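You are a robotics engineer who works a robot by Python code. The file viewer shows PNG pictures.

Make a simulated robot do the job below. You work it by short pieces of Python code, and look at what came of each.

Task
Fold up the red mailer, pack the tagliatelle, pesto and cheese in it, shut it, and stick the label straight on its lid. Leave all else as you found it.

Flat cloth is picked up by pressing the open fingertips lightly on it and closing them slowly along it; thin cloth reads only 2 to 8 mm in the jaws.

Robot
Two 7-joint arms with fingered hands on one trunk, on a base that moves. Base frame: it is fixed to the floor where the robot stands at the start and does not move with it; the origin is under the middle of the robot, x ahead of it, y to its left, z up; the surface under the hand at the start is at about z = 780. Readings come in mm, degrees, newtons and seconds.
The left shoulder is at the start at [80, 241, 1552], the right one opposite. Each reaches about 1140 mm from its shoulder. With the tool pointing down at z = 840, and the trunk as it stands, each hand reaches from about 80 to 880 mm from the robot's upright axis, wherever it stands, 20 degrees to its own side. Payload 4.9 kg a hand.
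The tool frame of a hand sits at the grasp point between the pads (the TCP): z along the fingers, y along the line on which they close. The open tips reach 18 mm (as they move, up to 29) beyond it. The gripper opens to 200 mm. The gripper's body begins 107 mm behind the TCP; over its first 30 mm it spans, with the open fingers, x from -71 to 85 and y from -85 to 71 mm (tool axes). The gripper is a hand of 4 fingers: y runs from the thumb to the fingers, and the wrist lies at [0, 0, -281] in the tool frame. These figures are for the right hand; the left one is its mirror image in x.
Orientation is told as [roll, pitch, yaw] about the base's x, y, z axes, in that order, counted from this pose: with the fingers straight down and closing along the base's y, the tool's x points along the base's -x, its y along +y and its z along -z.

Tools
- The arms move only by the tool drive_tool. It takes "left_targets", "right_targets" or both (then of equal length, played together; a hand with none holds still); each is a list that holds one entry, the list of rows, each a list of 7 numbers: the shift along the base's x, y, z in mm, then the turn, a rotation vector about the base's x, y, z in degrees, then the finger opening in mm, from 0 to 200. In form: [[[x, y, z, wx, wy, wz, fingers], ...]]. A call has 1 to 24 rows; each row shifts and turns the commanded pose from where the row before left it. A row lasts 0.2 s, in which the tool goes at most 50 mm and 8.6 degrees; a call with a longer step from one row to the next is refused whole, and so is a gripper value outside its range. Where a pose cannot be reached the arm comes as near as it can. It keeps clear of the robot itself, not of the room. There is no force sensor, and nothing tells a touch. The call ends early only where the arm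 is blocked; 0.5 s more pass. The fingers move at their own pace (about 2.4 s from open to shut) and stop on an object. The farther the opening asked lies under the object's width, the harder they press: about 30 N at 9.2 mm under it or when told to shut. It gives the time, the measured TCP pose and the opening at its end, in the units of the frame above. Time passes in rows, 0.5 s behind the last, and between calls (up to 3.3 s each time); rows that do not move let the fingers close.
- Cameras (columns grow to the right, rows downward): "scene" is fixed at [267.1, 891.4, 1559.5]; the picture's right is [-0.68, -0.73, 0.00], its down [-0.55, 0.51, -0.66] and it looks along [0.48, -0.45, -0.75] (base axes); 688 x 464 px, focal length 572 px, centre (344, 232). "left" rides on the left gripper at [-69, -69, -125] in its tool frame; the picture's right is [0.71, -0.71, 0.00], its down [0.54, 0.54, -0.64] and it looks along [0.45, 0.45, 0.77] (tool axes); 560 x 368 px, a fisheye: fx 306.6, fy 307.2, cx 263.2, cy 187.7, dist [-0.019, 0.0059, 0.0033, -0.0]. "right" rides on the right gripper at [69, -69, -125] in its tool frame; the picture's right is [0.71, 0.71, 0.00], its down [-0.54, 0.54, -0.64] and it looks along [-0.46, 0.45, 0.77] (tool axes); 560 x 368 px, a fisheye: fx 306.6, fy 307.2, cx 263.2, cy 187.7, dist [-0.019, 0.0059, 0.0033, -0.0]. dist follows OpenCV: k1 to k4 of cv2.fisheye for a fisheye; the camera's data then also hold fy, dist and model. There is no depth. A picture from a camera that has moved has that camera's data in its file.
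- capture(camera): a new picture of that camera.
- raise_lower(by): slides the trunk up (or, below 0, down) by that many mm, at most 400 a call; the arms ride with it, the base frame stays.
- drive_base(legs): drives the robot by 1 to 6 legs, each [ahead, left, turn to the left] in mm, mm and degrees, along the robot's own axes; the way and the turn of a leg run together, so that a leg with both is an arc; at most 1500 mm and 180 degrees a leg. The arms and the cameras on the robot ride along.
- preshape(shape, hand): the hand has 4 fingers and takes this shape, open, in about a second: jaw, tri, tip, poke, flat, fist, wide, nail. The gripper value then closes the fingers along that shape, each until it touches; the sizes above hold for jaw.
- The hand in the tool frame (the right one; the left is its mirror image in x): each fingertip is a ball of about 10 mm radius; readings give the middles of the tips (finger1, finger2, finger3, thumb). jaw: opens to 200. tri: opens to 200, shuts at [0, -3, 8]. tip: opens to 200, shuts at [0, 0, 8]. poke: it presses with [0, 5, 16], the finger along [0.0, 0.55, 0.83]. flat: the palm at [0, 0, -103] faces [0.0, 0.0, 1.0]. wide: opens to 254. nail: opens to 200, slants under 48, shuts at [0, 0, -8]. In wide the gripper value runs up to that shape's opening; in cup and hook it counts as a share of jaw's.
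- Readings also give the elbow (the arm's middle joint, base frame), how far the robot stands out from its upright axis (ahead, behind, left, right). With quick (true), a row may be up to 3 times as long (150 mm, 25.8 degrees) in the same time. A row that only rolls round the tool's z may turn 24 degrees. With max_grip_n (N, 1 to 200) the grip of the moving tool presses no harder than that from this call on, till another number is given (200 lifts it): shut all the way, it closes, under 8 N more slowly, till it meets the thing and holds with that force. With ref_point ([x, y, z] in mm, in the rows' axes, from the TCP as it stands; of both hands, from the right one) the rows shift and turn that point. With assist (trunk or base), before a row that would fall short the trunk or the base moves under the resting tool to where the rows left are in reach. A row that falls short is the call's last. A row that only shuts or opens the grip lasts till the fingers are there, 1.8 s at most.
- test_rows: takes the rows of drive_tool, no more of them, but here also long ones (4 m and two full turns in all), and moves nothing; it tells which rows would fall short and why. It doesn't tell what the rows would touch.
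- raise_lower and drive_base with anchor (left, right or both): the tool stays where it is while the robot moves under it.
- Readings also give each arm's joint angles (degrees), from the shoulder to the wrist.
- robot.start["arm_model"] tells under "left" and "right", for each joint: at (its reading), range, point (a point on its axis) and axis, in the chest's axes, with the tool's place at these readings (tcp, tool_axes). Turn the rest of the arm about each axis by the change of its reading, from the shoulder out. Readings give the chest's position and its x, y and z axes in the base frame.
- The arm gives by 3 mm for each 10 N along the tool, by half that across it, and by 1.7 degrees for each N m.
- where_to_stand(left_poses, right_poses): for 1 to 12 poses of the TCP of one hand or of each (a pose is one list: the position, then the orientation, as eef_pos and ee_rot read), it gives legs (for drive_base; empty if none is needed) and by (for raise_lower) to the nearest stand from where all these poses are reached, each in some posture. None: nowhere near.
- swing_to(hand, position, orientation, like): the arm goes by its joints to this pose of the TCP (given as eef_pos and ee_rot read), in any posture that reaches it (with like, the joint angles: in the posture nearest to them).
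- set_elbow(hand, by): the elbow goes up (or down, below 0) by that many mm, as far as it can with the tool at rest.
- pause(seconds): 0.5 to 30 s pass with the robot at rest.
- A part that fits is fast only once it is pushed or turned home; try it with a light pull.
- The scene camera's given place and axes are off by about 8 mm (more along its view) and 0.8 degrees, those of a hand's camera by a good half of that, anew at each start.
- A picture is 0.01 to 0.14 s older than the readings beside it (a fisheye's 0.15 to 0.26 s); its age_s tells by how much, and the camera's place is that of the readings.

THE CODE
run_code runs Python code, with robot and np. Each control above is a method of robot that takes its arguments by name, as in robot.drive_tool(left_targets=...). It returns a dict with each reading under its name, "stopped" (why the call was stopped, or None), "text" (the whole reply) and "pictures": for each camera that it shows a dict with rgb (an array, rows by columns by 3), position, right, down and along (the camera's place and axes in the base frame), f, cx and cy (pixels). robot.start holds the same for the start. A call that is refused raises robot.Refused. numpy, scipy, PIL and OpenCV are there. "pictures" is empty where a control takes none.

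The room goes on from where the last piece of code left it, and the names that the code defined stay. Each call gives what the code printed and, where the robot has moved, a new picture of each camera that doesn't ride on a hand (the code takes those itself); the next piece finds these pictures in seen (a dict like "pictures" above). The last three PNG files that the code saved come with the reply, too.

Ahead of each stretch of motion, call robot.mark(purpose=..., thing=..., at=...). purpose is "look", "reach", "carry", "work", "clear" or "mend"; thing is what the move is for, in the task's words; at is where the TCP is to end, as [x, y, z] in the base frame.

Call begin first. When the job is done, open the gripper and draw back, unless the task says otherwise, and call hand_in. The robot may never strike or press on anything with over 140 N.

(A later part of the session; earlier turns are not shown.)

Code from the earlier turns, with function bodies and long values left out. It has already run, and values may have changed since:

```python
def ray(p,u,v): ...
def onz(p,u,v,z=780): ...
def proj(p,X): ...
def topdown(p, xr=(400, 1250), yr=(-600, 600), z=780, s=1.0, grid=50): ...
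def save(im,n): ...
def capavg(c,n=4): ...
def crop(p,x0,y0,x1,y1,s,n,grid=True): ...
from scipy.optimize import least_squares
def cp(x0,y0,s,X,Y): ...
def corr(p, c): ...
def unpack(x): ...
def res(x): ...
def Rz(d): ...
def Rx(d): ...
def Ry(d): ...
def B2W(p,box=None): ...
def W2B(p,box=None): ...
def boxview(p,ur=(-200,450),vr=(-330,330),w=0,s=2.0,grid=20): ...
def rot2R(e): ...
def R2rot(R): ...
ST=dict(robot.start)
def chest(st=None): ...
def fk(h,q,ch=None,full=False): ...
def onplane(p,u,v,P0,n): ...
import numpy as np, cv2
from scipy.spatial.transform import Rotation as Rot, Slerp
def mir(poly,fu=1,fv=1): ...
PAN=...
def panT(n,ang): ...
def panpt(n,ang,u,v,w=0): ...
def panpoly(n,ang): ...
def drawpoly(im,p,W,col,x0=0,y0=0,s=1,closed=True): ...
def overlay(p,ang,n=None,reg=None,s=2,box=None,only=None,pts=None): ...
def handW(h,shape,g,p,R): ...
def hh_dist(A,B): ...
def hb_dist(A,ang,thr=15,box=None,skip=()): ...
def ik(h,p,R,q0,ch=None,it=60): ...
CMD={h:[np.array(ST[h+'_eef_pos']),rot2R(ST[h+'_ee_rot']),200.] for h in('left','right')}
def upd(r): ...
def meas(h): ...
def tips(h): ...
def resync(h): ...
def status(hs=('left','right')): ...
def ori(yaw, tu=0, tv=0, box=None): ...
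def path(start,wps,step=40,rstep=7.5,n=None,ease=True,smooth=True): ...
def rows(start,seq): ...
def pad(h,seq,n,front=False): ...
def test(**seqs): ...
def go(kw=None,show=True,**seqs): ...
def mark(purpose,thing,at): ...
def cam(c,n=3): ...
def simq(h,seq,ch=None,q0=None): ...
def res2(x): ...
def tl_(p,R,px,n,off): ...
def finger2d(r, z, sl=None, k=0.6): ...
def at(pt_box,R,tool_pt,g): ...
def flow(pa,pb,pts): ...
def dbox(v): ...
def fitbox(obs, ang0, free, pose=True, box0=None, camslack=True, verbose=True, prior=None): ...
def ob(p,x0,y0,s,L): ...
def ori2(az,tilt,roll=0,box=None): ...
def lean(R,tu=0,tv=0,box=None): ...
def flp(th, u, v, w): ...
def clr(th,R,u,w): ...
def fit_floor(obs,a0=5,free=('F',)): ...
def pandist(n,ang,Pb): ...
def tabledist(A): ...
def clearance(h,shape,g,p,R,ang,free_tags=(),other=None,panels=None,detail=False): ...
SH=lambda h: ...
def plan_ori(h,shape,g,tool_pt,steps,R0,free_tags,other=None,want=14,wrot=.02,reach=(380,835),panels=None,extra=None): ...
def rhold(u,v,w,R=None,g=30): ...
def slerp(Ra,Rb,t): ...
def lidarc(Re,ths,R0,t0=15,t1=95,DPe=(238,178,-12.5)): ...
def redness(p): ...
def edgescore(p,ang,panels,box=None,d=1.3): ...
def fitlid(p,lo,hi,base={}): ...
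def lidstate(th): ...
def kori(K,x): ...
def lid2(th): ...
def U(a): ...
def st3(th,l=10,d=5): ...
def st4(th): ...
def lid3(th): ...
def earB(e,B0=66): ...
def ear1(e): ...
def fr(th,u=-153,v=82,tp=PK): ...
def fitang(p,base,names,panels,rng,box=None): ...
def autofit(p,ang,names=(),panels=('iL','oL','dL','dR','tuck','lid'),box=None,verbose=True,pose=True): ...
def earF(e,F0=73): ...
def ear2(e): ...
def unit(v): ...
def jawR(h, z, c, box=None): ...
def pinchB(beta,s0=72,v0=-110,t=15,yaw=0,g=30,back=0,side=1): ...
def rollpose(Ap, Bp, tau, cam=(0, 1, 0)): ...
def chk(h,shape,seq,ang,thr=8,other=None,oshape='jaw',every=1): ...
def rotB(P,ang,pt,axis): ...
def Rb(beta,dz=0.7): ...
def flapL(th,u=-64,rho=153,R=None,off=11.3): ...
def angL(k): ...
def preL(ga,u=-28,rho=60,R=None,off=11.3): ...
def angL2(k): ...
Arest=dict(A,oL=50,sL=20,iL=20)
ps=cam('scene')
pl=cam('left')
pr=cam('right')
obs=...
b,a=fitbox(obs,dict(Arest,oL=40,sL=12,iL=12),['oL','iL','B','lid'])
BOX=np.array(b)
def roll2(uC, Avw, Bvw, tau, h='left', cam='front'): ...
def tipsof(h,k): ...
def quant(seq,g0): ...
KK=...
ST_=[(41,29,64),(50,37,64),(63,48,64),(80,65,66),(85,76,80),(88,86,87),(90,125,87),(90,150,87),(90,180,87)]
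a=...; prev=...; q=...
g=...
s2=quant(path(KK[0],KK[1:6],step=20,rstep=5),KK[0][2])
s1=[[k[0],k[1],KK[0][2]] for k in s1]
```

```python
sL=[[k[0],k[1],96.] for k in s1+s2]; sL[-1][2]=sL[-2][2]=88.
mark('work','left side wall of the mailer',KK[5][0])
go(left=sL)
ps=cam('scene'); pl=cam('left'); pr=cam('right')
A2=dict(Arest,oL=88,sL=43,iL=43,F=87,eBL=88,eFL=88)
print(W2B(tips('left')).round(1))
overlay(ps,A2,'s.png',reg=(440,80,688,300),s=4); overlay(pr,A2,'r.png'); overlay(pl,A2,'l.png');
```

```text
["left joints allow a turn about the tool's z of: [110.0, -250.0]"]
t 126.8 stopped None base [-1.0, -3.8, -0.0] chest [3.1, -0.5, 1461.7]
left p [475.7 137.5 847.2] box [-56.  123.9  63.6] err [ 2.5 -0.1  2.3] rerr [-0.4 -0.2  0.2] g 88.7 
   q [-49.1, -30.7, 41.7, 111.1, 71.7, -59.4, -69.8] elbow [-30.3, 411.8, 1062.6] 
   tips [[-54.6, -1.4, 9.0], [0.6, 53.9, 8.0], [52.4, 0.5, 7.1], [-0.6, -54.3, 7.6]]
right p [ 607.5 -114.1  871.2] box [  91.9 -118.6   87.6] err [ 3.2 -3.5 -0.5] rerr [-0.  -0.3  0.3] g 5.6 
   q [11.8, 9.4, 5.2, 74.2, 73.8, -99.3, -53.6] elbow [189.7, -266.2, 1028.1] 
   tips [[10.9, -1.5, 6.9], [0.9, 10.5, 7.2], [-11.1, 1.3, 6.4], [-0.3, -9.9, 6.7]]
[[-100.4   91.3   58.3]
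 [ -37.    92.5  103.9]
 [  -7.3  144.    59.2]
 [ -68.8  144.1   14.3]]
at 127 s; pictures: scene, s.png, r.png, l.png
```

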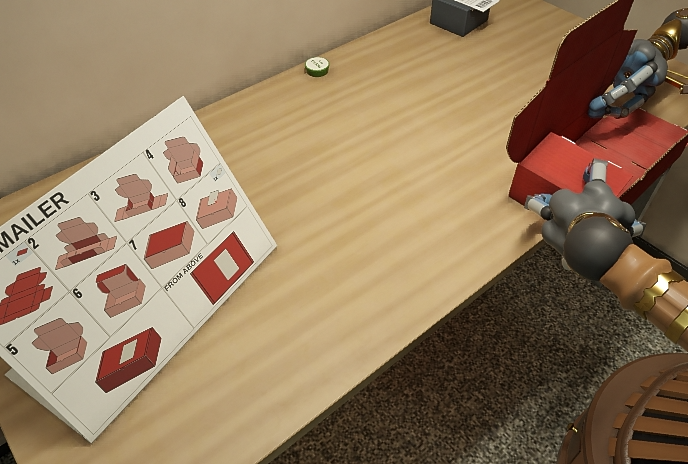

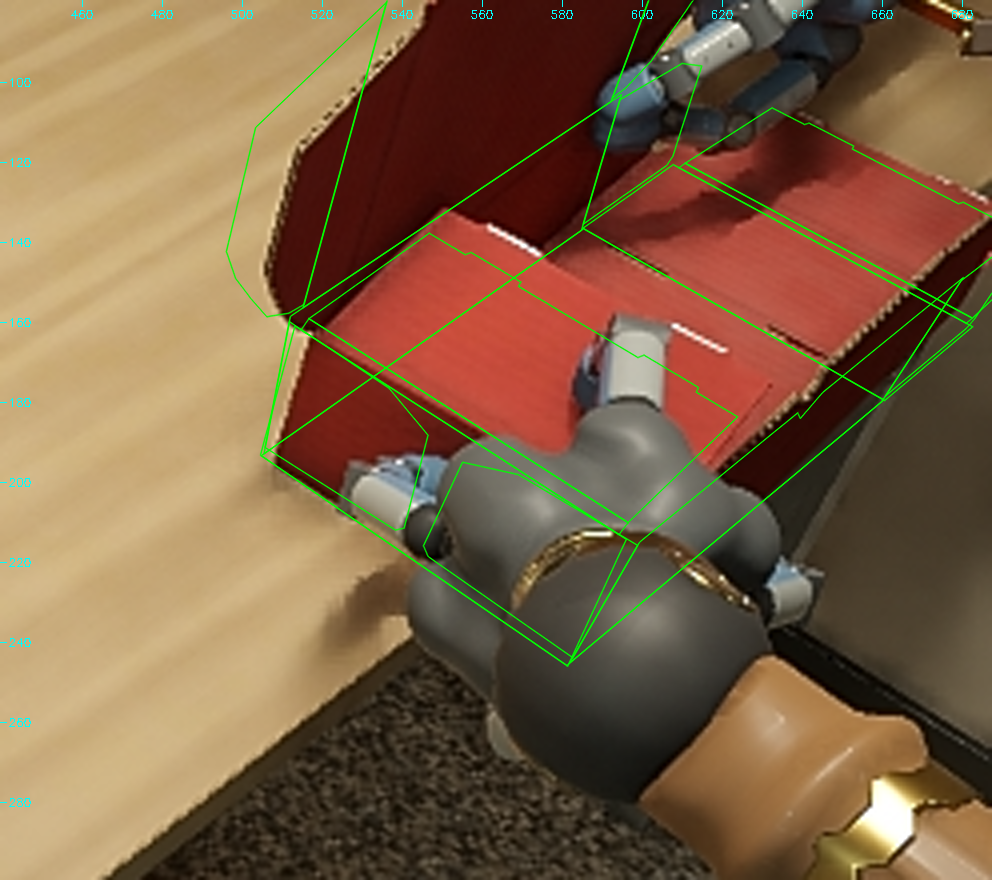

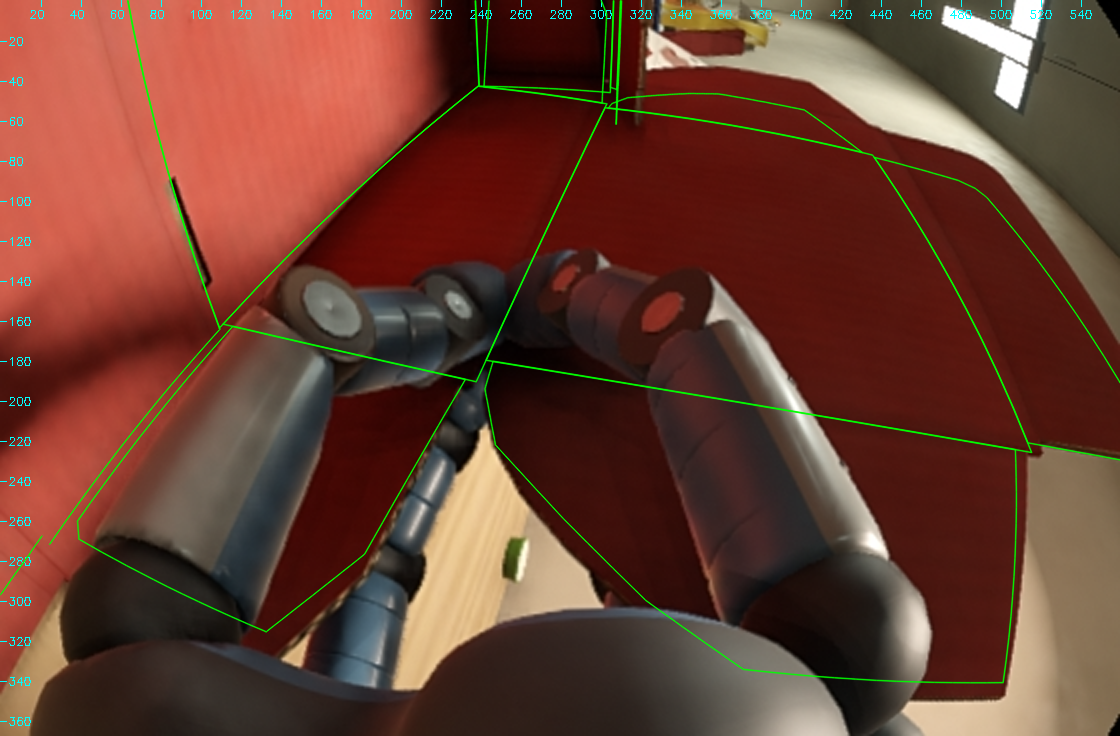

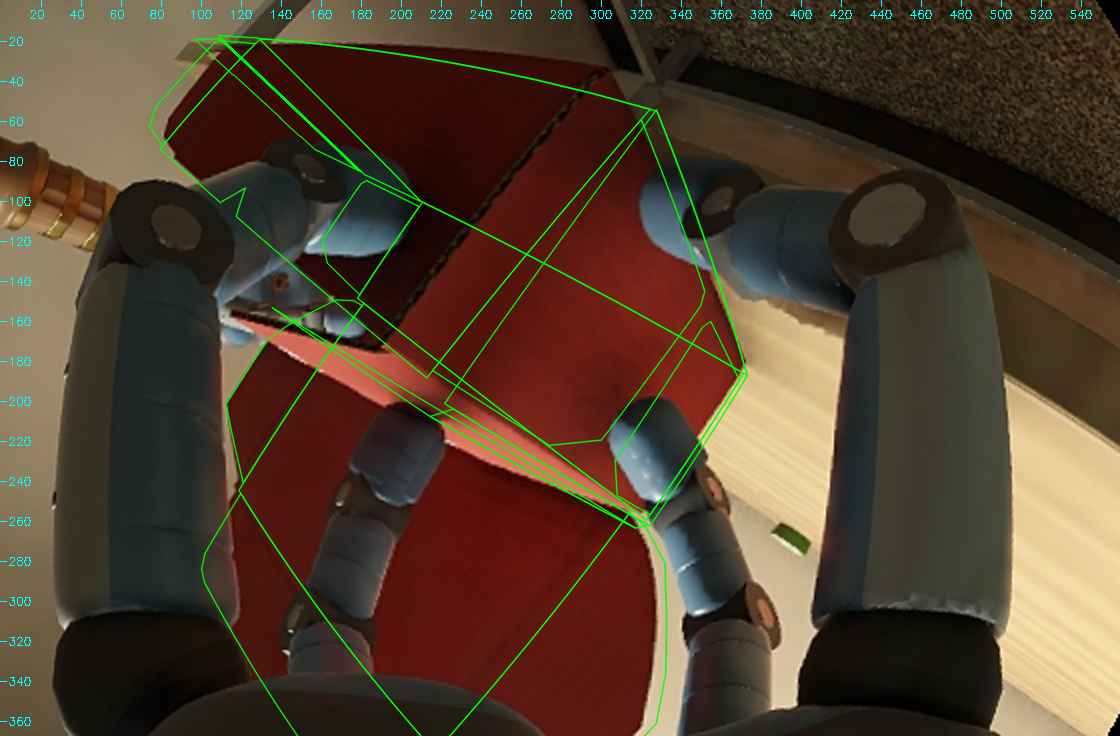

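```python
def T6(b6):
    return Rz(b6[3])@Rot.from_euler('xy',[b6[4],b6[5]],degrees=True).as_matrix(),np.array(b6[:3])
def W6(P,b6): R,t=T6(b6); return np.asarray(P,float)@R.T+t
def B6(P,b6): R,t=T6(b6); return (np.asarray(P,float)-t)@R
def o6(p,x0,y0,s,L): return [(p,n,pt,np.array([X/s+x0-.5,Y/s+y0-.5])) for n,pt,X,Y in L]
def fit6(obs,ang,free,b0=None,flat=False,sig=(30,30,8,10,4,3)):
    b0=np.r_[BOX,0,0] if b0 is None else np.array(b0,float)
    def un(x):
        a=dict(ang); a.update({k:x[6+i] for i,k in enumerate(free)}); b=b0+x[:6]
        if flat: b[2]=783.6; b[4]=b[5]=0
        return b,a
    def rs(x):
        b,a=un(x); o=[]
        for p,n,pt,px in obs:
            if isinstance(pt,list):
                Q=[panpt(n,a,*q) for q in pt]; L=proj(p,W6(np.linspace(Q[0],Q[1],40),b)); d=L[1:]-L[:-1]; m=(L[1:]+L[:-1])/2; i=np.linalg.norm(m-px,axis=1).argmin(); e=d[i]/np.linalg.norm(d[i]); r_=px-m[i]; o+= [e[0]*r_[1]-e[1]*r_[0],0]
            else: o+=list(np.ravel(proj(p,W6(panpt(n,a,*pt),b)))-px)
        return np.r_[o,x[:6]/np.array(sig),[(x[6+i]-ang[k])/25 for i,k in enumerate(free)]]
    so=least_squares(rs,np.r_[np.zeros(6),[ang[k] for k in free]],loss='soft_l1',f_scale=1.5); b,a=un(so.x)
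    sd=np.sqrt(np.diag(np.linalg.inv(so.jac.T@so.jac)))*1.2; e=np.linalg.norm(so.fun[:2*len(obs)].reshape(-1,2),axis=1)
    print('b6',b.round(2),'sd',sd[:6].round(2),{k:(round(float(a[k]),1),round(float(sd[6+i]),1)) for i,k in enumerate(free)},'res',e.round(1))
    return b,{k:float(v) for k,v in a.items()}
def over6(p,ang,b6,n=None,reg=None,s=2,only=None):
    H,Wd=p['rgb'].shape[:2]; x0,y0,x1,y1=reg or (0,0,Wd,H); im=crop(p,x0,y0,x1,y1,s,None)
    for k in (only or PAN): drawpoly(im,p,W6(panpoly(k,ang),b6),(0,255,0),x0,y0,s)
    if n: save(im,n)
    return im
crop(ps,480,60,688,260,5,'s.png'); crop(pl,60,10,400,280,3,'l.png');
```

```text
at 127 s; pictures: s.png, l.png
```

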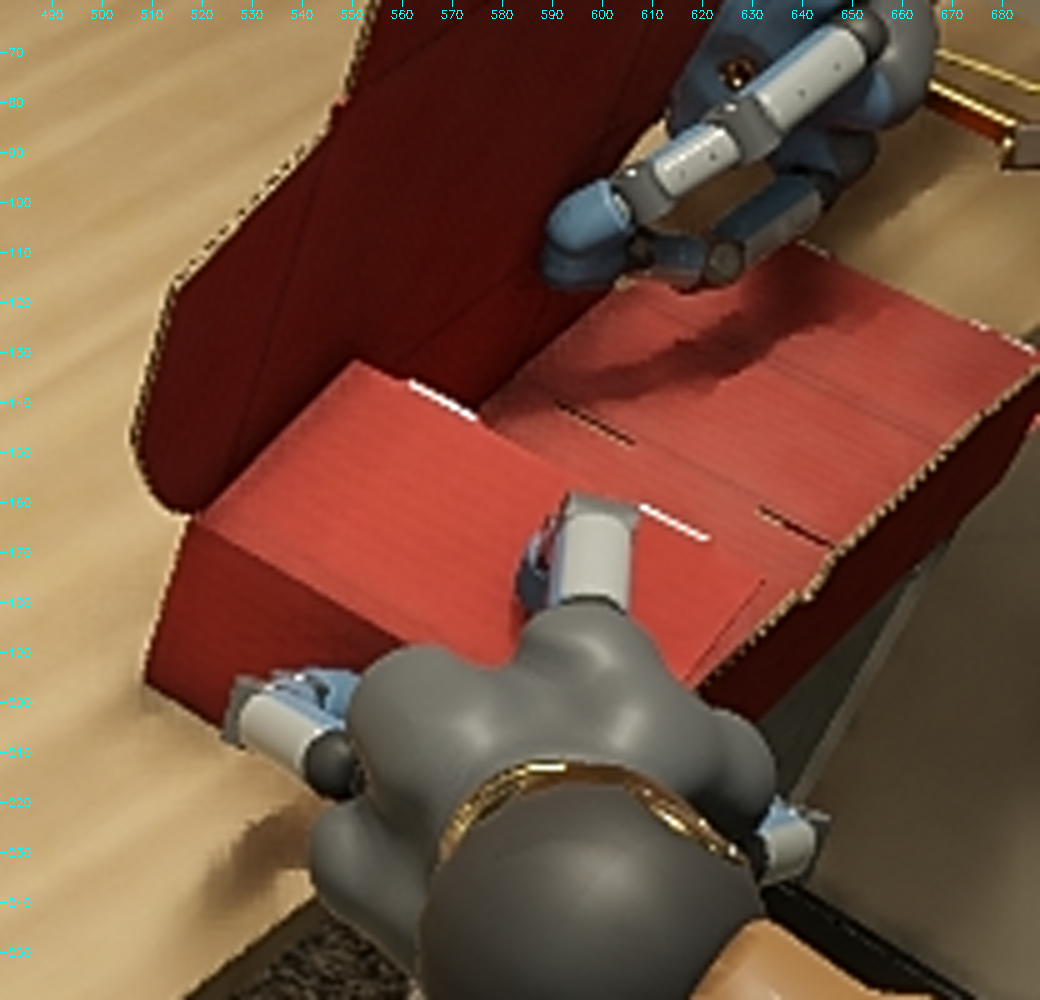

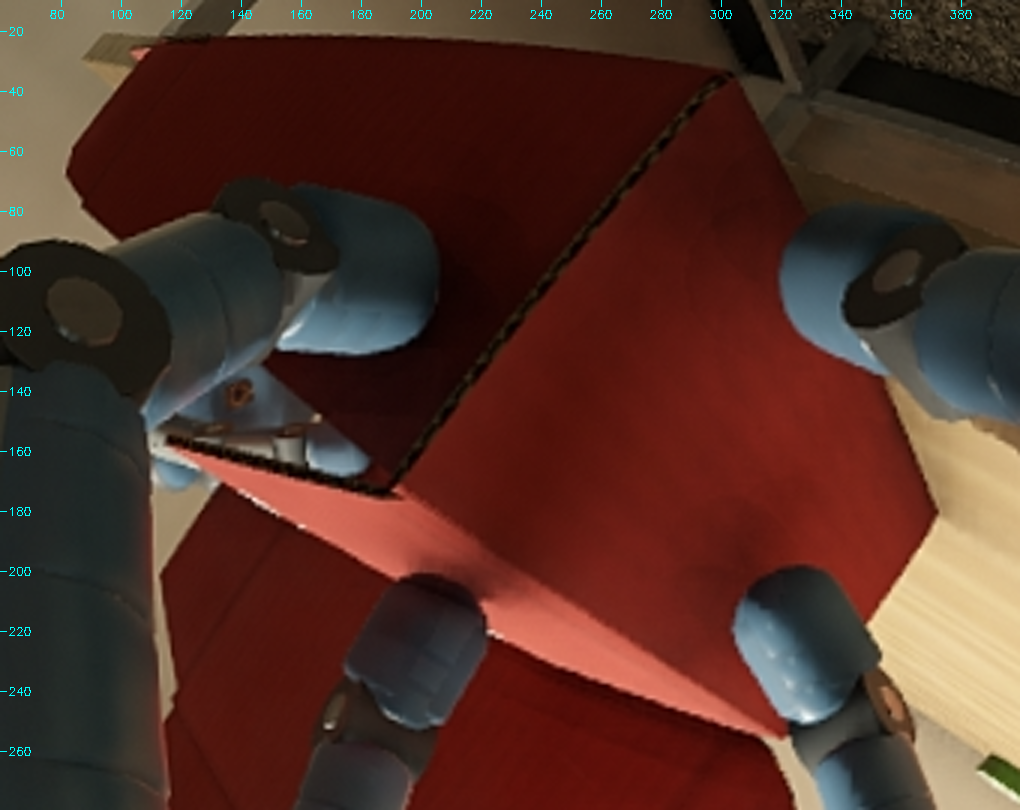

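```python
obs=o6(pl,60,10,3,[('oL',(-86.5,132,-2),733,74),('oL',(-86.5,216,-2),398,482),('iL',(-80,303,-1),166,440),('oL',(86.5,132,-2),938,513),('oL',(86.5,216,-2),787,735),('F',[(-168,130,-2),(-168,10,-2)],330,430),('eFR',(-150,-211,-1),66,172)])\
 +o6(ps,480,60,5,[('iL',(80,303,-2),356,360),('iL',(-80,303,-2),765,580),('oL',(86.5,216,-2),197,522),('oL',(86.5,132,-2),145,683),('dL',(304,195,-1),175,290),('floor',(60,-126.5,0),556,400),('floor',(31,-126.5,0),633,443),('floor',(-31,-126.5,0),760,508),('F',(-158,0,-1),808,597),('F',[(-168,-10,-1),(-168,-130,-1)],940,457),('lid',(337,121,-1),334,112)])\
 +o6(pr,0,0,2,[('floor',(60,-126.5,0),209,286),('floor',(31,-126.5,0),173,178),('dR',(304,-195,0),1004,697),('iL',(80,303,-1),640,125)])
b6,a6=fit6(obs,A2,['oL','iL','F','B','lid'])
over6(ps,a6,b6,'s.png',reg=(480,60,688,260),s=5); over6(pl,a6,b6,'l.png'); over6(pr,a6,b6,'r.png');
print(B6(tips('left'),b6).round(1), B6(tips('right'),b6).round(1))
```

```text
b6 [523.71   0.35 783.36   0.02  -0.89  -0.02] sd [0.62 0.69 0.48 0.2  0.19 0.24] {'oL': (91.0, 0.7), 'iL': (31.6, 1.0), 'F': (91.1, 1.2), 'B': (87.9, 6.3), 'lid': (3.6, 9.7)} res [1.2 1.4 0.4 1.1 3.2 3.8 5.9 0.8 0.6 1.2 0.4 1.4 1.9 2.  1.5 0.2 0.1 0.5 2.3 9.3 3.3 0.7]
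[[-94.4 106.7  60.2]
 [-31.  103.  105.8]
 [  2.  153.2  61.9]
 [-59.5 157.9  17. ]] [[  75.9 -106.8   91. ]
 [  91.5 -107.7   92.2]
 [  92.9 -112.    77.7]
 [  77.4 -110.3   77.6]]
at 127 s; pictures: s.png, l.png, r.png
```

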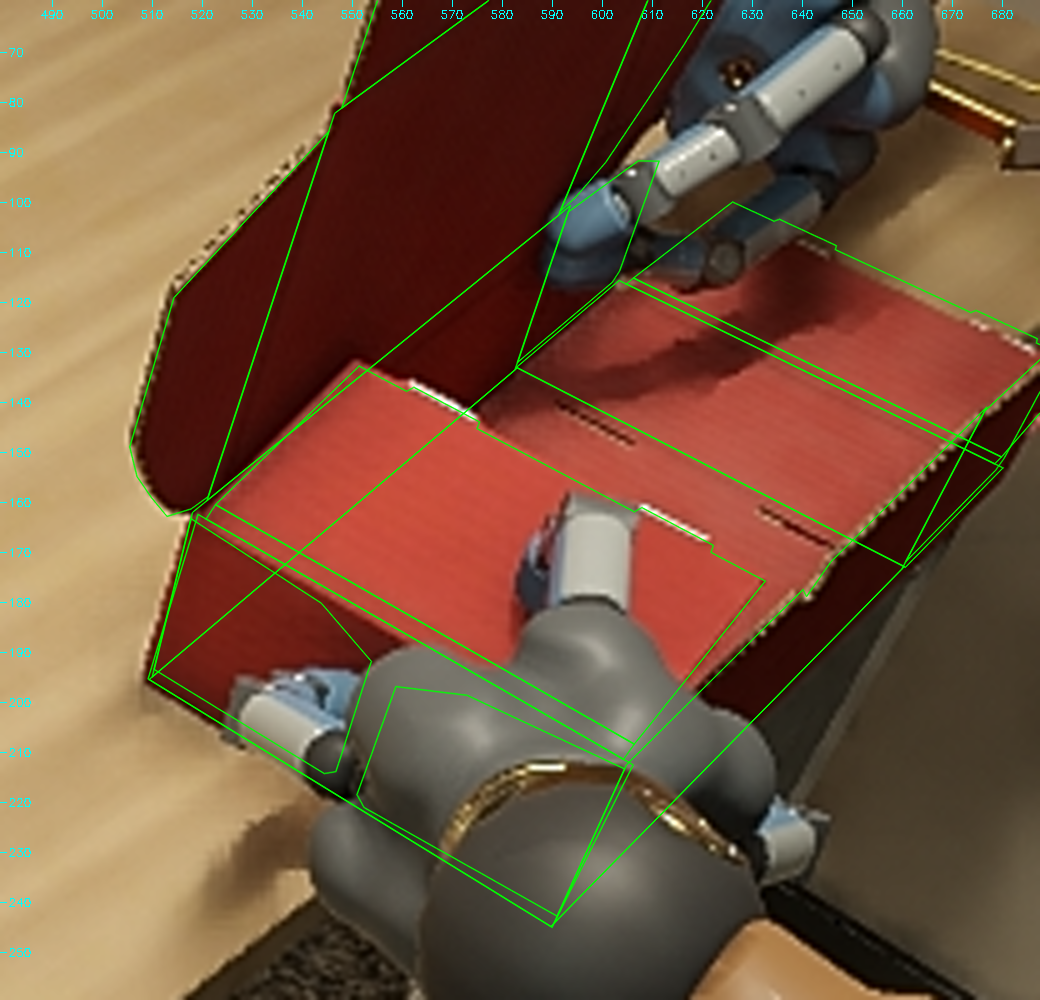

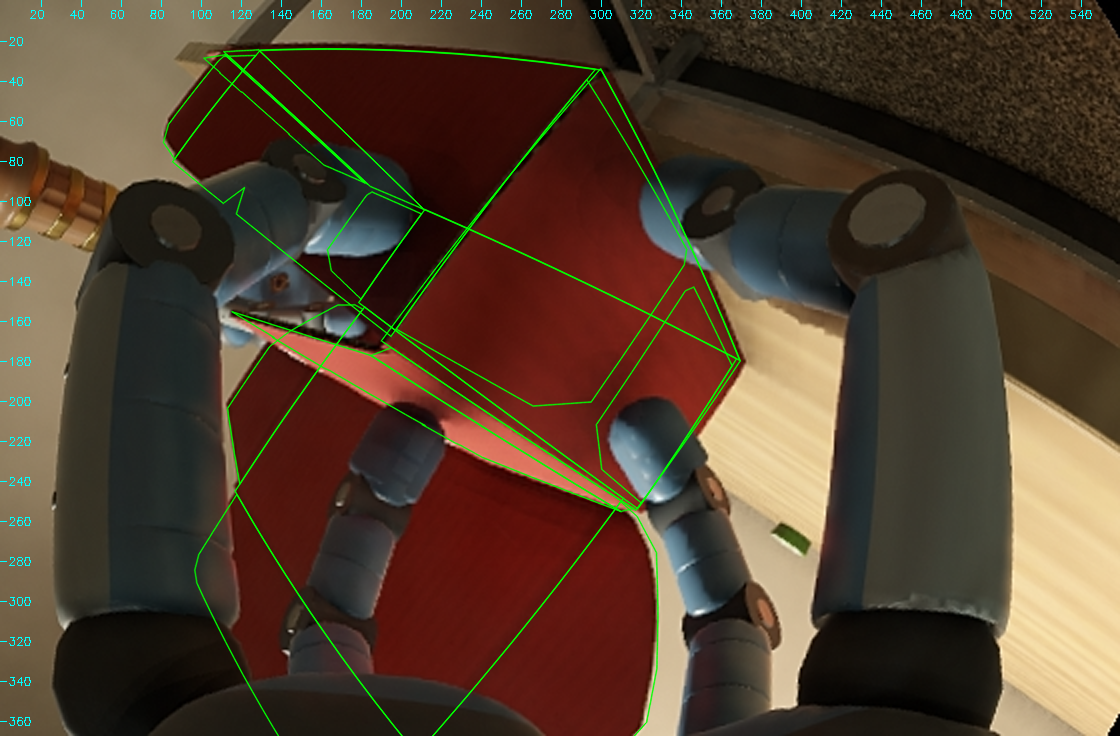

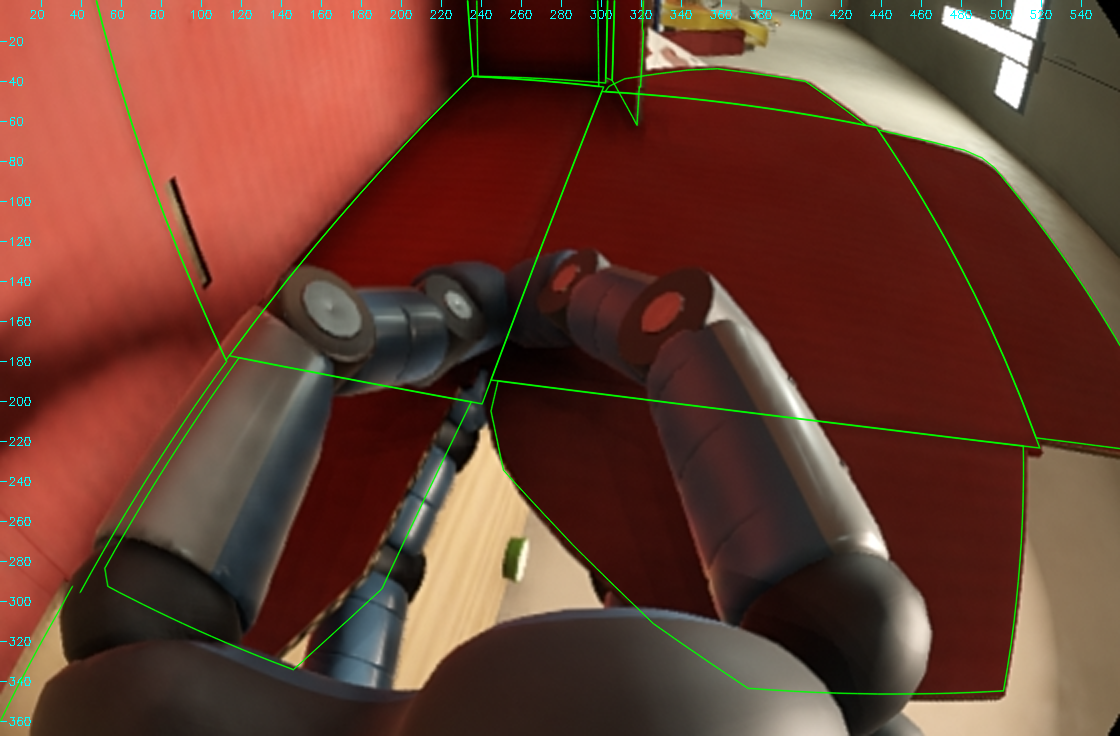

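```python
BOX=np.array([523.7,0.4,783.6,0.0]); A3=dict(a6,eBL=90,eFL=90)
# measured offset of the left hand from its command (free of real load): fold it into the targets
def off(h): return meas(h)[0]-CMD[h][0]
dL=off('left')*0.6; print(dL)
def sh(k,d): return [k[0]-d,k[1],k[2]]
K2_=[roll2(-99,(96,97),(146,59),32),roll2(-99,(91,82),(143.5,58),26),roll2(-98.5,(90,68),(143,57),18),roll2(-98,(98,52),(142.5,52),8)]
K2_=[sh(k,dL) for k in K2_]
s3=quant(path(CMD['left'],K2_,step=12,rstep=5.5),88); print([round(k[2]) for k in s3])
for k in s3: print(tipsof('left',k).round().tolist())
print(simq('left',s3)[::3].round())
go(left=s3)
ps=cam('scene'); pl=cam('left'); pr=cam('right')
A2=dict(A3,oL=90,sL=75,iL=75,F=87,B=88,lid=2)
print(W2B(tips('left')).round(1))
overlay(ps,A2,'s.png',reg=(480,60,688,260),s=5); overlay(pr,A2,'r.png'); overlay(pl,A2,'l.png');
```

```text
[ 1.47 -0.05  1.37]
[84, 75, 71, 68, 64, 64, 59, 59, 54, 49, 45, 45]
[[-99.0, 103.0, 59.0], [-38.0, 100.0, 100.0], [-6.0, 151.0, 57.0], [-67.0, 154.0, 16.0]]
[[-101.0, 96.0, 60.0], [-43.0, 96.0, 96.0], [-19.0, 146.0, 58.0], [-77.0, 146.0, 22.0]]
[[-102.0, 93.0, 59.0], [-45.0, 93.0, 91.0], [-25.0, 145.0, 57.0], [-82.0, 145.0, 25.0]]
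[[-101.0, 92.0, 57.0], [-47.0, 92.0, 86.0], [-31.0, 144.0, 57.0], [-86.0, 144.0, 28.0]]
[[-101.0, 91.0, 55.0], [-47.0, 91.0, 81.0], [-35.0, 144.0, 57.0], [-88.0, 144.0, 30.0]]
[[-101.0, 90.0, 53.0], [-47.0, 89.0, 78.0], [-38.0, 144.0, 56.0], [-92.0, 144.0, 32.0]]
[[-100.0, 90.0, 52.0], [-48.0, 89.0, 73.0], [-41.0, 143.0, 56.0], [-94.0, 143.0, 35.0]]
[[-101.0, 89.0, 50.0], [-47.0, 89.0, 69.0], [-43.0, 144.0, 56.0], [-96.0, 144.0, 38.0]]
[[-100.0, 91.0, 49.0], [-50.0, 91.0, 63.0], [-47.0, 143.0, 55.0], [-97.0, 143.0, 41.0]]
[[-100.0, 94.0, 47.0], [-52.0, 93.0, 58.0], [-50.0, 143.0, 53.0], [-99.0, 143.0, 43.0]]
[[-99.0, 97.0, 45.0], [-55.0, 97.0, 53.0], [-54.0, 142.0, 51.0], [-99.0, 142.0, 44.0]]
[[-100.0, 98.0, 44.0], [-55.0, 98.0, 51.0], [-55.0, 143.0, 51.0], [-100.0, 143.0, 44.0]]
[[-49. -31.  40. 113.  67. -58. -65.   0.]
 [-46. -32.  31. 123.  41. -60. -40.   0.]
 [-46. -26.  26. 126.  20. -76. -24.   0.]
 [-50. -18.  25. 124.   7. -94. -18.   0.]]
["left joints allow a turn about the tool's z of: [180.0, -200.0]"]
t 129.8 stopped None base [-1.0, -3.8, -0.0] chest [2.9, -0.9, 1461.9]
left p [445.9 121.7 838.6] box [-77.8 121.3  55. ] err [ 0.8  1.  -0.5] rerr [-0.  -0.4  0.3] g 81.0 
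   q [-49.1, -14.1, 23.7, 122.6, 1.8, -102.0, -17.8] elbow [45.2, 306.1, 1021.8] 
   tips [[-45.8, 0.6, 6.0], [-0.2, 48.3, 7.1], [45.5, 0.0, 5.4], [-0.2, -47.5, 6.2]]
right p [ 605.7 -112.6  870.4] box [  82.  -113.    86.8] err [ 1.4 -2.  -1.3] rerr [ 0.  -0.2  0.3] g 5.6 
   q [11.7, 9.3, 5.1, 74.3, 73.9, -99.3, -53.5] elbow [192.6, -267.3, 1026.4] 
   tips [[10.9, -1.5, 6.9], [-1.3, 10.7, 6.6], [-11.1, 1.3, 6.4], [-0.3, -9.9, 6.7]]
[[-108.4   88.3   44.4]
 [ -42.9   87.2   53. ]
 [ -45.3  153.6   54.3]
 [-110.4  154.6   43.9]]
at 132 s; pictures: scene, s.png, r.png, l.png
```

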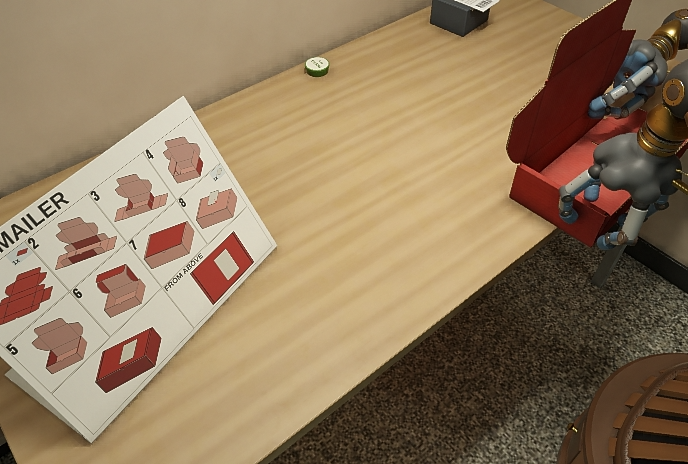

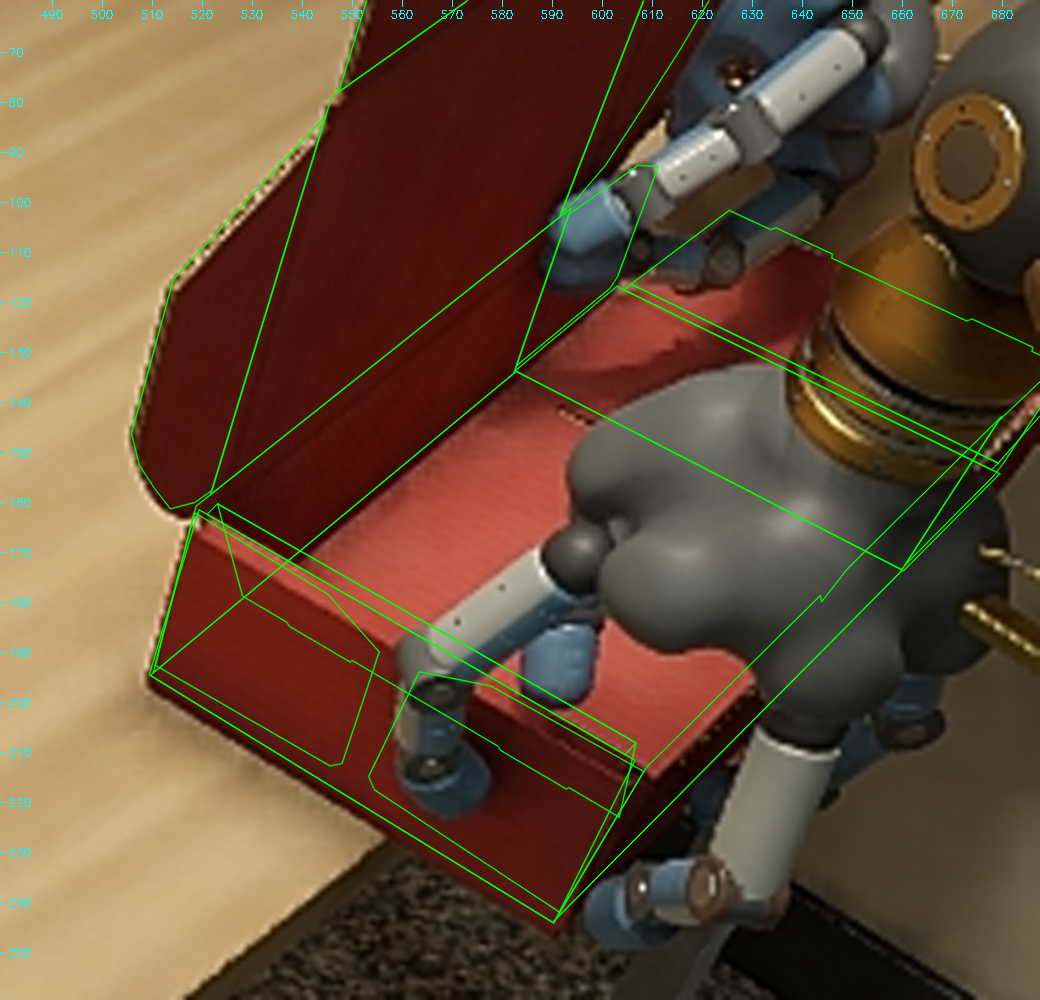

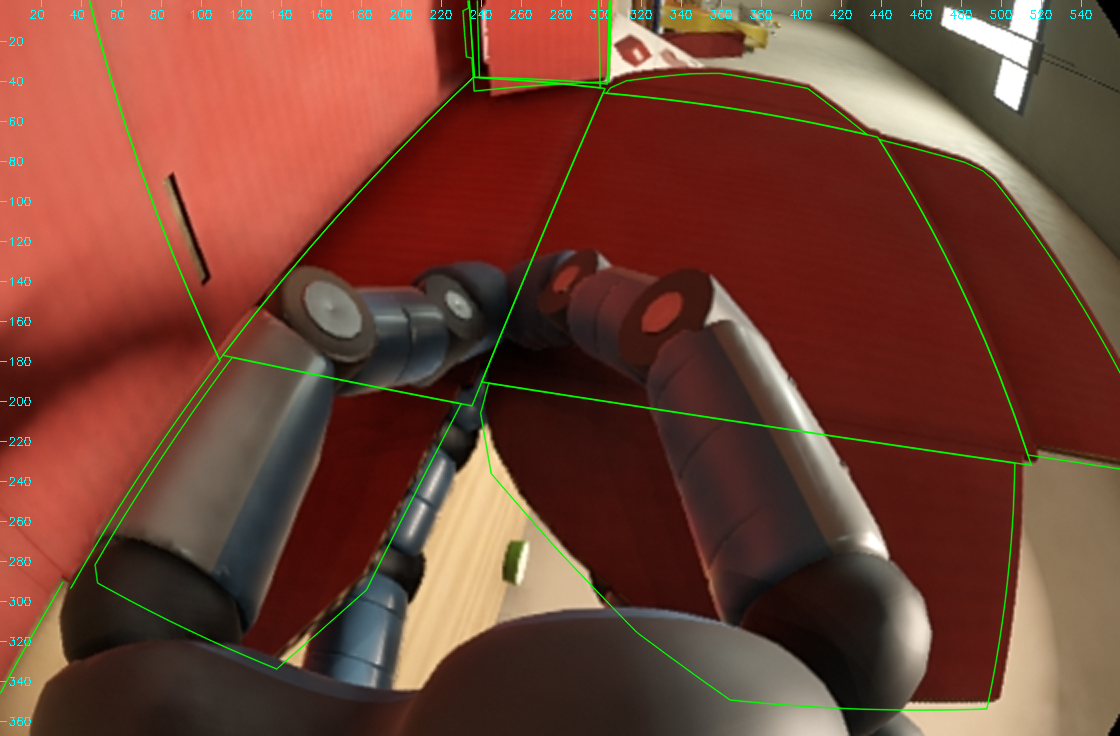

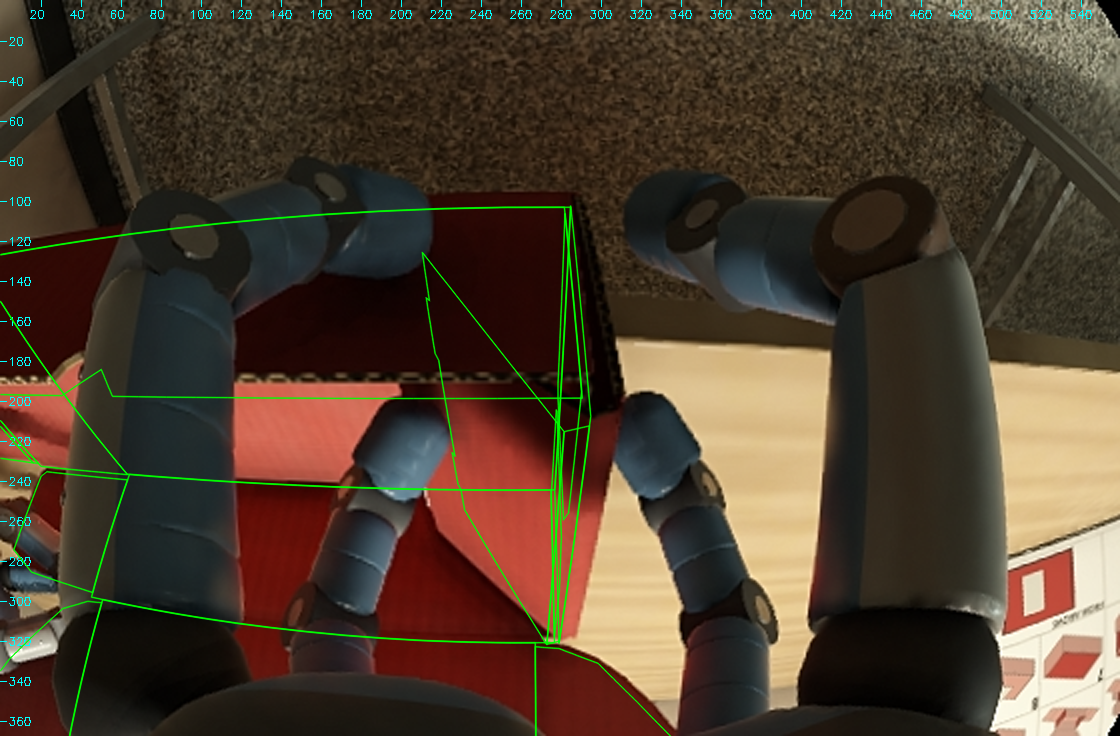

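```python
r=upd(robot.capture(camera='left')); print(r['text'][:600]); status(('left',))
pl=cam('left'); ps=cam('scene'); pr=cam('right')
crop(pl,140,70,380,340,4,'l.png'); crop(pr,200,0,340,80,7,'r.png'); crop(ps,490,140,660,260,6,'s.png');
```

```text
taken
t 129.8 stopped None base [-1.0, -3.8, -0.0] chest [2.9, -0.9, 1461.9]
left p [445.9 121.7 838.6] box [-77.8 121.3  55. ] err [ 0.8  1.  -0.5] rerr [-0.  -0.4  0.3] g 81.0 
   q [-49.1, -14.1, 23.7, 122.6, 1.8, -102.0, -17.8] elbow [45.2, 306.1, 1021.8] 
   tips [[-45.8, 0.6, 6.0], [-0.2, 48.3, 7.1], [45.5, 0.0, 5.4], [-0.2, -47.5, 6.2]]
at 137 s; pictures: l.png, r.png, s.png
```

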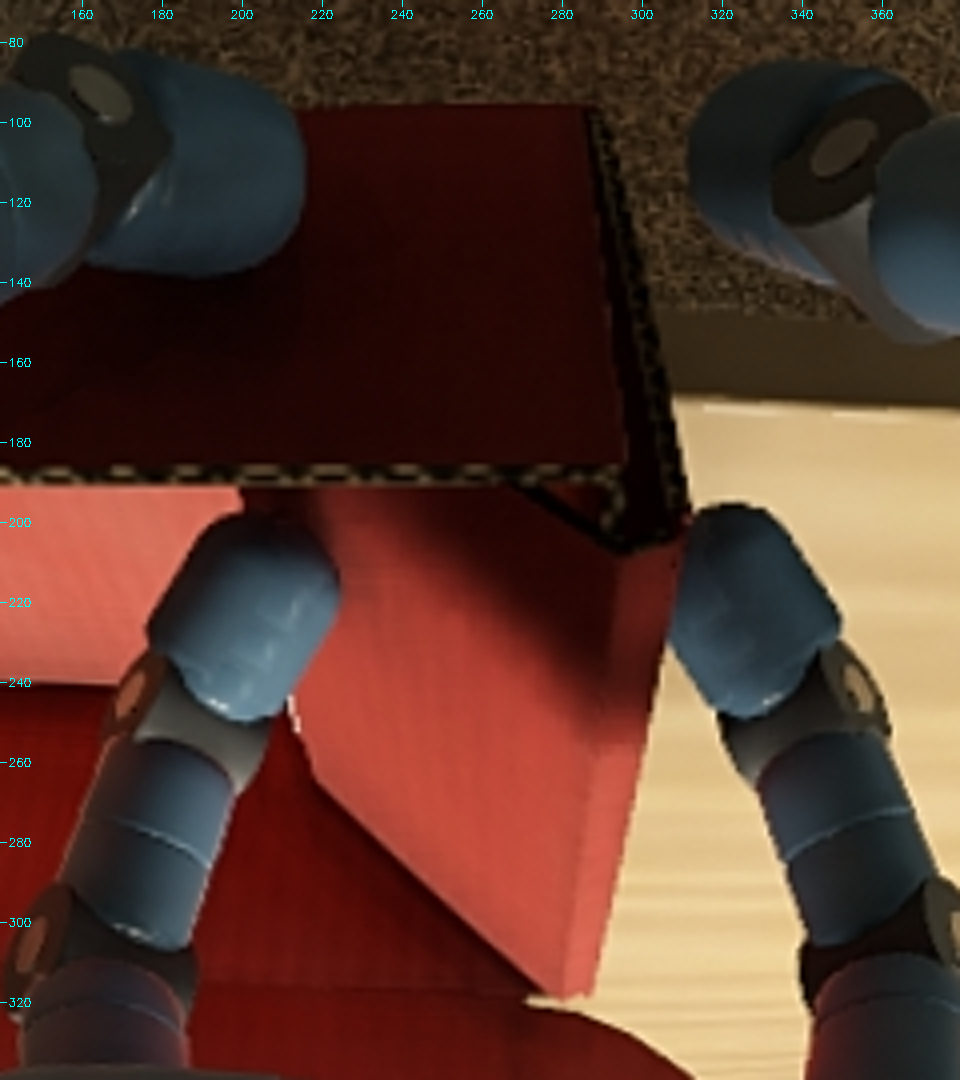

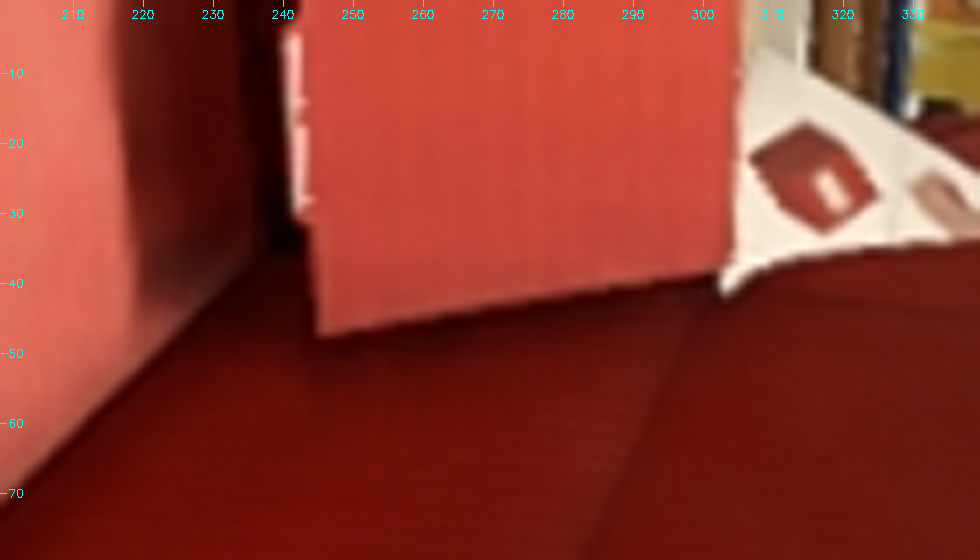

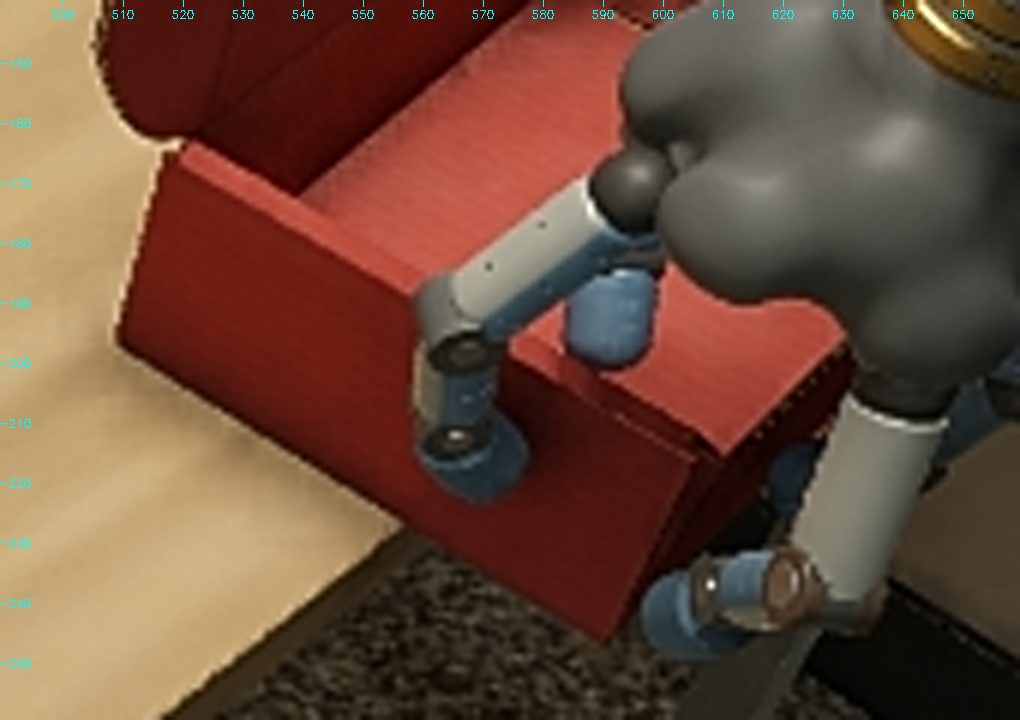

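```python
obs=o6(pl,140,70,4,[('oL',(-86.5,132,-2),600,106),('oL',(-86.5,216,-2),692,522),('iL',(-83,222,-2),620,553),('oL',(86.5,216,-2),591,996),('iL',(80,303,-2),315,778),('F',[(-168,130,-1),(-168,10,-1)],300,476),('F',[(-168,130,-1),(-168,10,-1)],560,475),('F',[(-86,130,-2),(-86,0,-2)],400,103)])\
 +o6(ps,490,140,6,[('oL',(86.5,216,-2),180,160),('oL',(86.5,132,-2),117,343),('oL',(-86.5,132,-2),603,643),('oL',(-86.5,216,-2),693,460)])\
 +o6(pr,200,0,7,[('iL',(80,303,-2),319,335),('iL',(83,222,-2),730,272)])
b6,a6=fit6(obs,dict(A2,sL=68,iL=75),['oL','iL','F'],flat=True)
over6(pl,a6,b6,'l.png',reg=(140,70,380,340),s=4)
print(B6(tips('left'),b6).round(1))
```

```text
b6 [518.81   1.31 783.6   -0.18   0.     0.  ] sd [0.82 0.87 9.6  0.32 4.8  3.6 ] {'oL': (86.7, 0.6), 'iL': (71.0, 1.1), 'F': (86.3, 0.5)} res [0.5 1.2 5.6 0.7 0.6 0.1 0.1 0.8 1.7 1.4 1.5 1.5 2.8 3.4]
[[-103.8   87.1   44.4]
 [ -38.3   86.1   53. ]
 [ -40.9  152.6   54.3]
 [-106.   153.3   43.9]]
at 137 s; pictures: l.png
```

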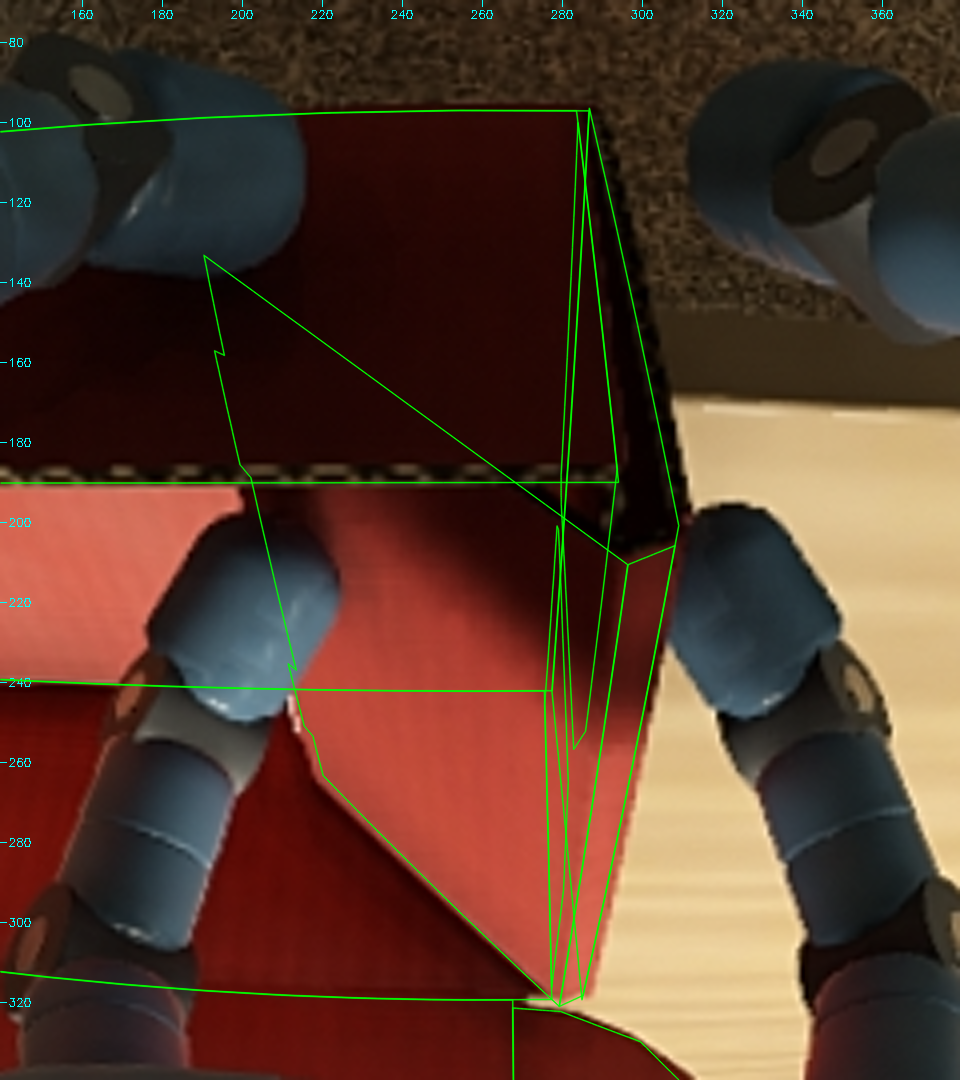

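```python
BOX=np.array([518.8,1.3,783.6,-0.2]); dL=np.array([0.8,0.8,0])
Kf=[sh(k,dL) for k in [roll2(-99,(97,52),(143.5,52),8),roll2(-99,(107,50),(143.3,50),4),roll2(-99.5,(115.5,48),(143.2,48),1)]]
print([round(k[2],1) for k in Kf])
s4=path(CMD['left'],Kf,n=7)
for k,g in zip(s4,[64,52,45,38,32,26,20]): k[2]=float(g)
last=s4[-1]; s4+=[[last[0]-[0,0,1.5],last[1],15.],[last[0]-[0,0,4],last[1],10.]]
for k in s4: print(tipsof('left',k).round().tolist())
r=go(left=s4,kw=dict(max_grip_n=25)); print(r['text'][-500:])
ps=cam('scene'); pl=cam('left'); pr=cam('right')
print(W2B(tips('left')).round(1))
crop(pl,140,70,380,340,4,'l.png'); crop(pr,200,0,340,80,7,'r.png'); crop(ps,490,140,660,260,6,'s.png');
```

```text
[np.float64(45.8), np.float64(31.3), np.float64(19.2)]
[[-106.0, 90.0, 45.0], [-47.0, 90.0, 53.0], [-47.0, 149.0, 53.0], [-106.0, 149.0, 45.0]]
[[-104.0, 95.0, 46.0], [-54.0, 95.0, 52.0], [-54.0, 146.0, 52.0], [-104.0, 146.0, 46.0]]
[[-103.0, 100.0, 47.0], [-58.0, 100.0, 51.0], [-58.0, 145.0, 51.0], [-103.0, 145.0, 47.0]]
[[-102.0, 104.0, 47.0], [-61.0, 104.0, 50.0], [-61.0, 145.0, 50.0], [-102.0, 145.0, 47.0]]
[[-102.0, 108.0, 48.0], [-65.0, 108.0, 49.0], [-65.0, 145.0, 49.0], [-102.0, 145.0, 48.0]]
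[[-102.0, 112.0, 48.0], [-69.0, 112.0, 48.0], [-69.0, 144.0, 48.0], [-102.0, 144.0, 48.0]]
[[-101.0, 114.0, 48.0], [-72.0, 114.0, 48.0], [-72.0, 143.0, 48.0], [-101.0, 143.0, 48.0]]
[[-99.0, 116.0, 46.0], [-74.0, 116.0, 46.0], [-74.0, 141.0, 46.0], [-99.0, 141.0, 46.0]]
[[-97.0, 118.0, 44.0], [-76.0, 118.0, 44.0], [-76.0, 139.0, 44.0], [-97.0, 139.0, 44.0]]
["left joints allow a turn about the tool's z of: [180.0, -200.0]"]
t 140.9 stopped None base [-1.0, -3.8, -0.0] chest [3.0, -0.8, 1462.0]
left p [433.5 129.4 835.7] box [-85.7 127.8  52.1] err [ 0.8 -0.7  0.3] rerr [-0.2 -0.3 -0.1] g 81.0 
   q [-47.6, -11.7, 25.6, 120.6, 5.0, -108.5, -21.1] elbow [60.0, 290.7, 1016.0] 
   tips [[-45.8, 0.6, 6.0], [-1.2, 47.7, 7.1], [45.5, 0.0, 5.4], [-0.2, -47.5, 6.2]]
right p [ 605.8 -112.4  870.4] box [  87.4 -113.4   86.8] err [ 1.5 -1.8 -1.3] rerr [ 0.1 -0.1  0.3] g 6.2 
   q [11.6, 9.3, 5.1, 74.3, 73.9, -99.3, -53.4] elbow [192.6, -267.3, 1026.4] 
   tips [[10.8, 0.5, 6.8], [-1.3, 10.7, 6.6], [-11.1, 1.3, 6.4], [-0.3, -9.9, 6.7]]
w
right_fingertips: [[10.8, 0.5, 6.8], [-1.3, 10.7, 6.6], [-11.1, 1.3, 6.4], [-0.3, -9.9, 6.7]]
right_joint angles: [11.6, 9.3, 5.1, 74.3, 73.9, -99.3, -53.4]
right_elbow: [192.6, -267.3, 1026.4]
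left joints allow a turn about the tool's z of: [180.0, -200.0]
trunk travel left (down, up): [-480.0, 360.0]
robot x, y, heading: [-1.0, -3.8, -0.0]
stands out: [668.0, 300.0, 365.0, 440.0]
chest position: [3.0, -0.8, 1462.0]
chest axes: [[1.0, 0.0, -0.0026], [0.0, 1.0, 0.0003], [0.0026, -0.0003, 1.0]]
[[-117.6   95.    45.5]
 [ -52.8   93.1   45.9]
 [ -53.4  159.9   47.3]
 [-119.3  161.3   45. ]]
at 143 s; pictures: scene, l.png, r.png, s.png
```

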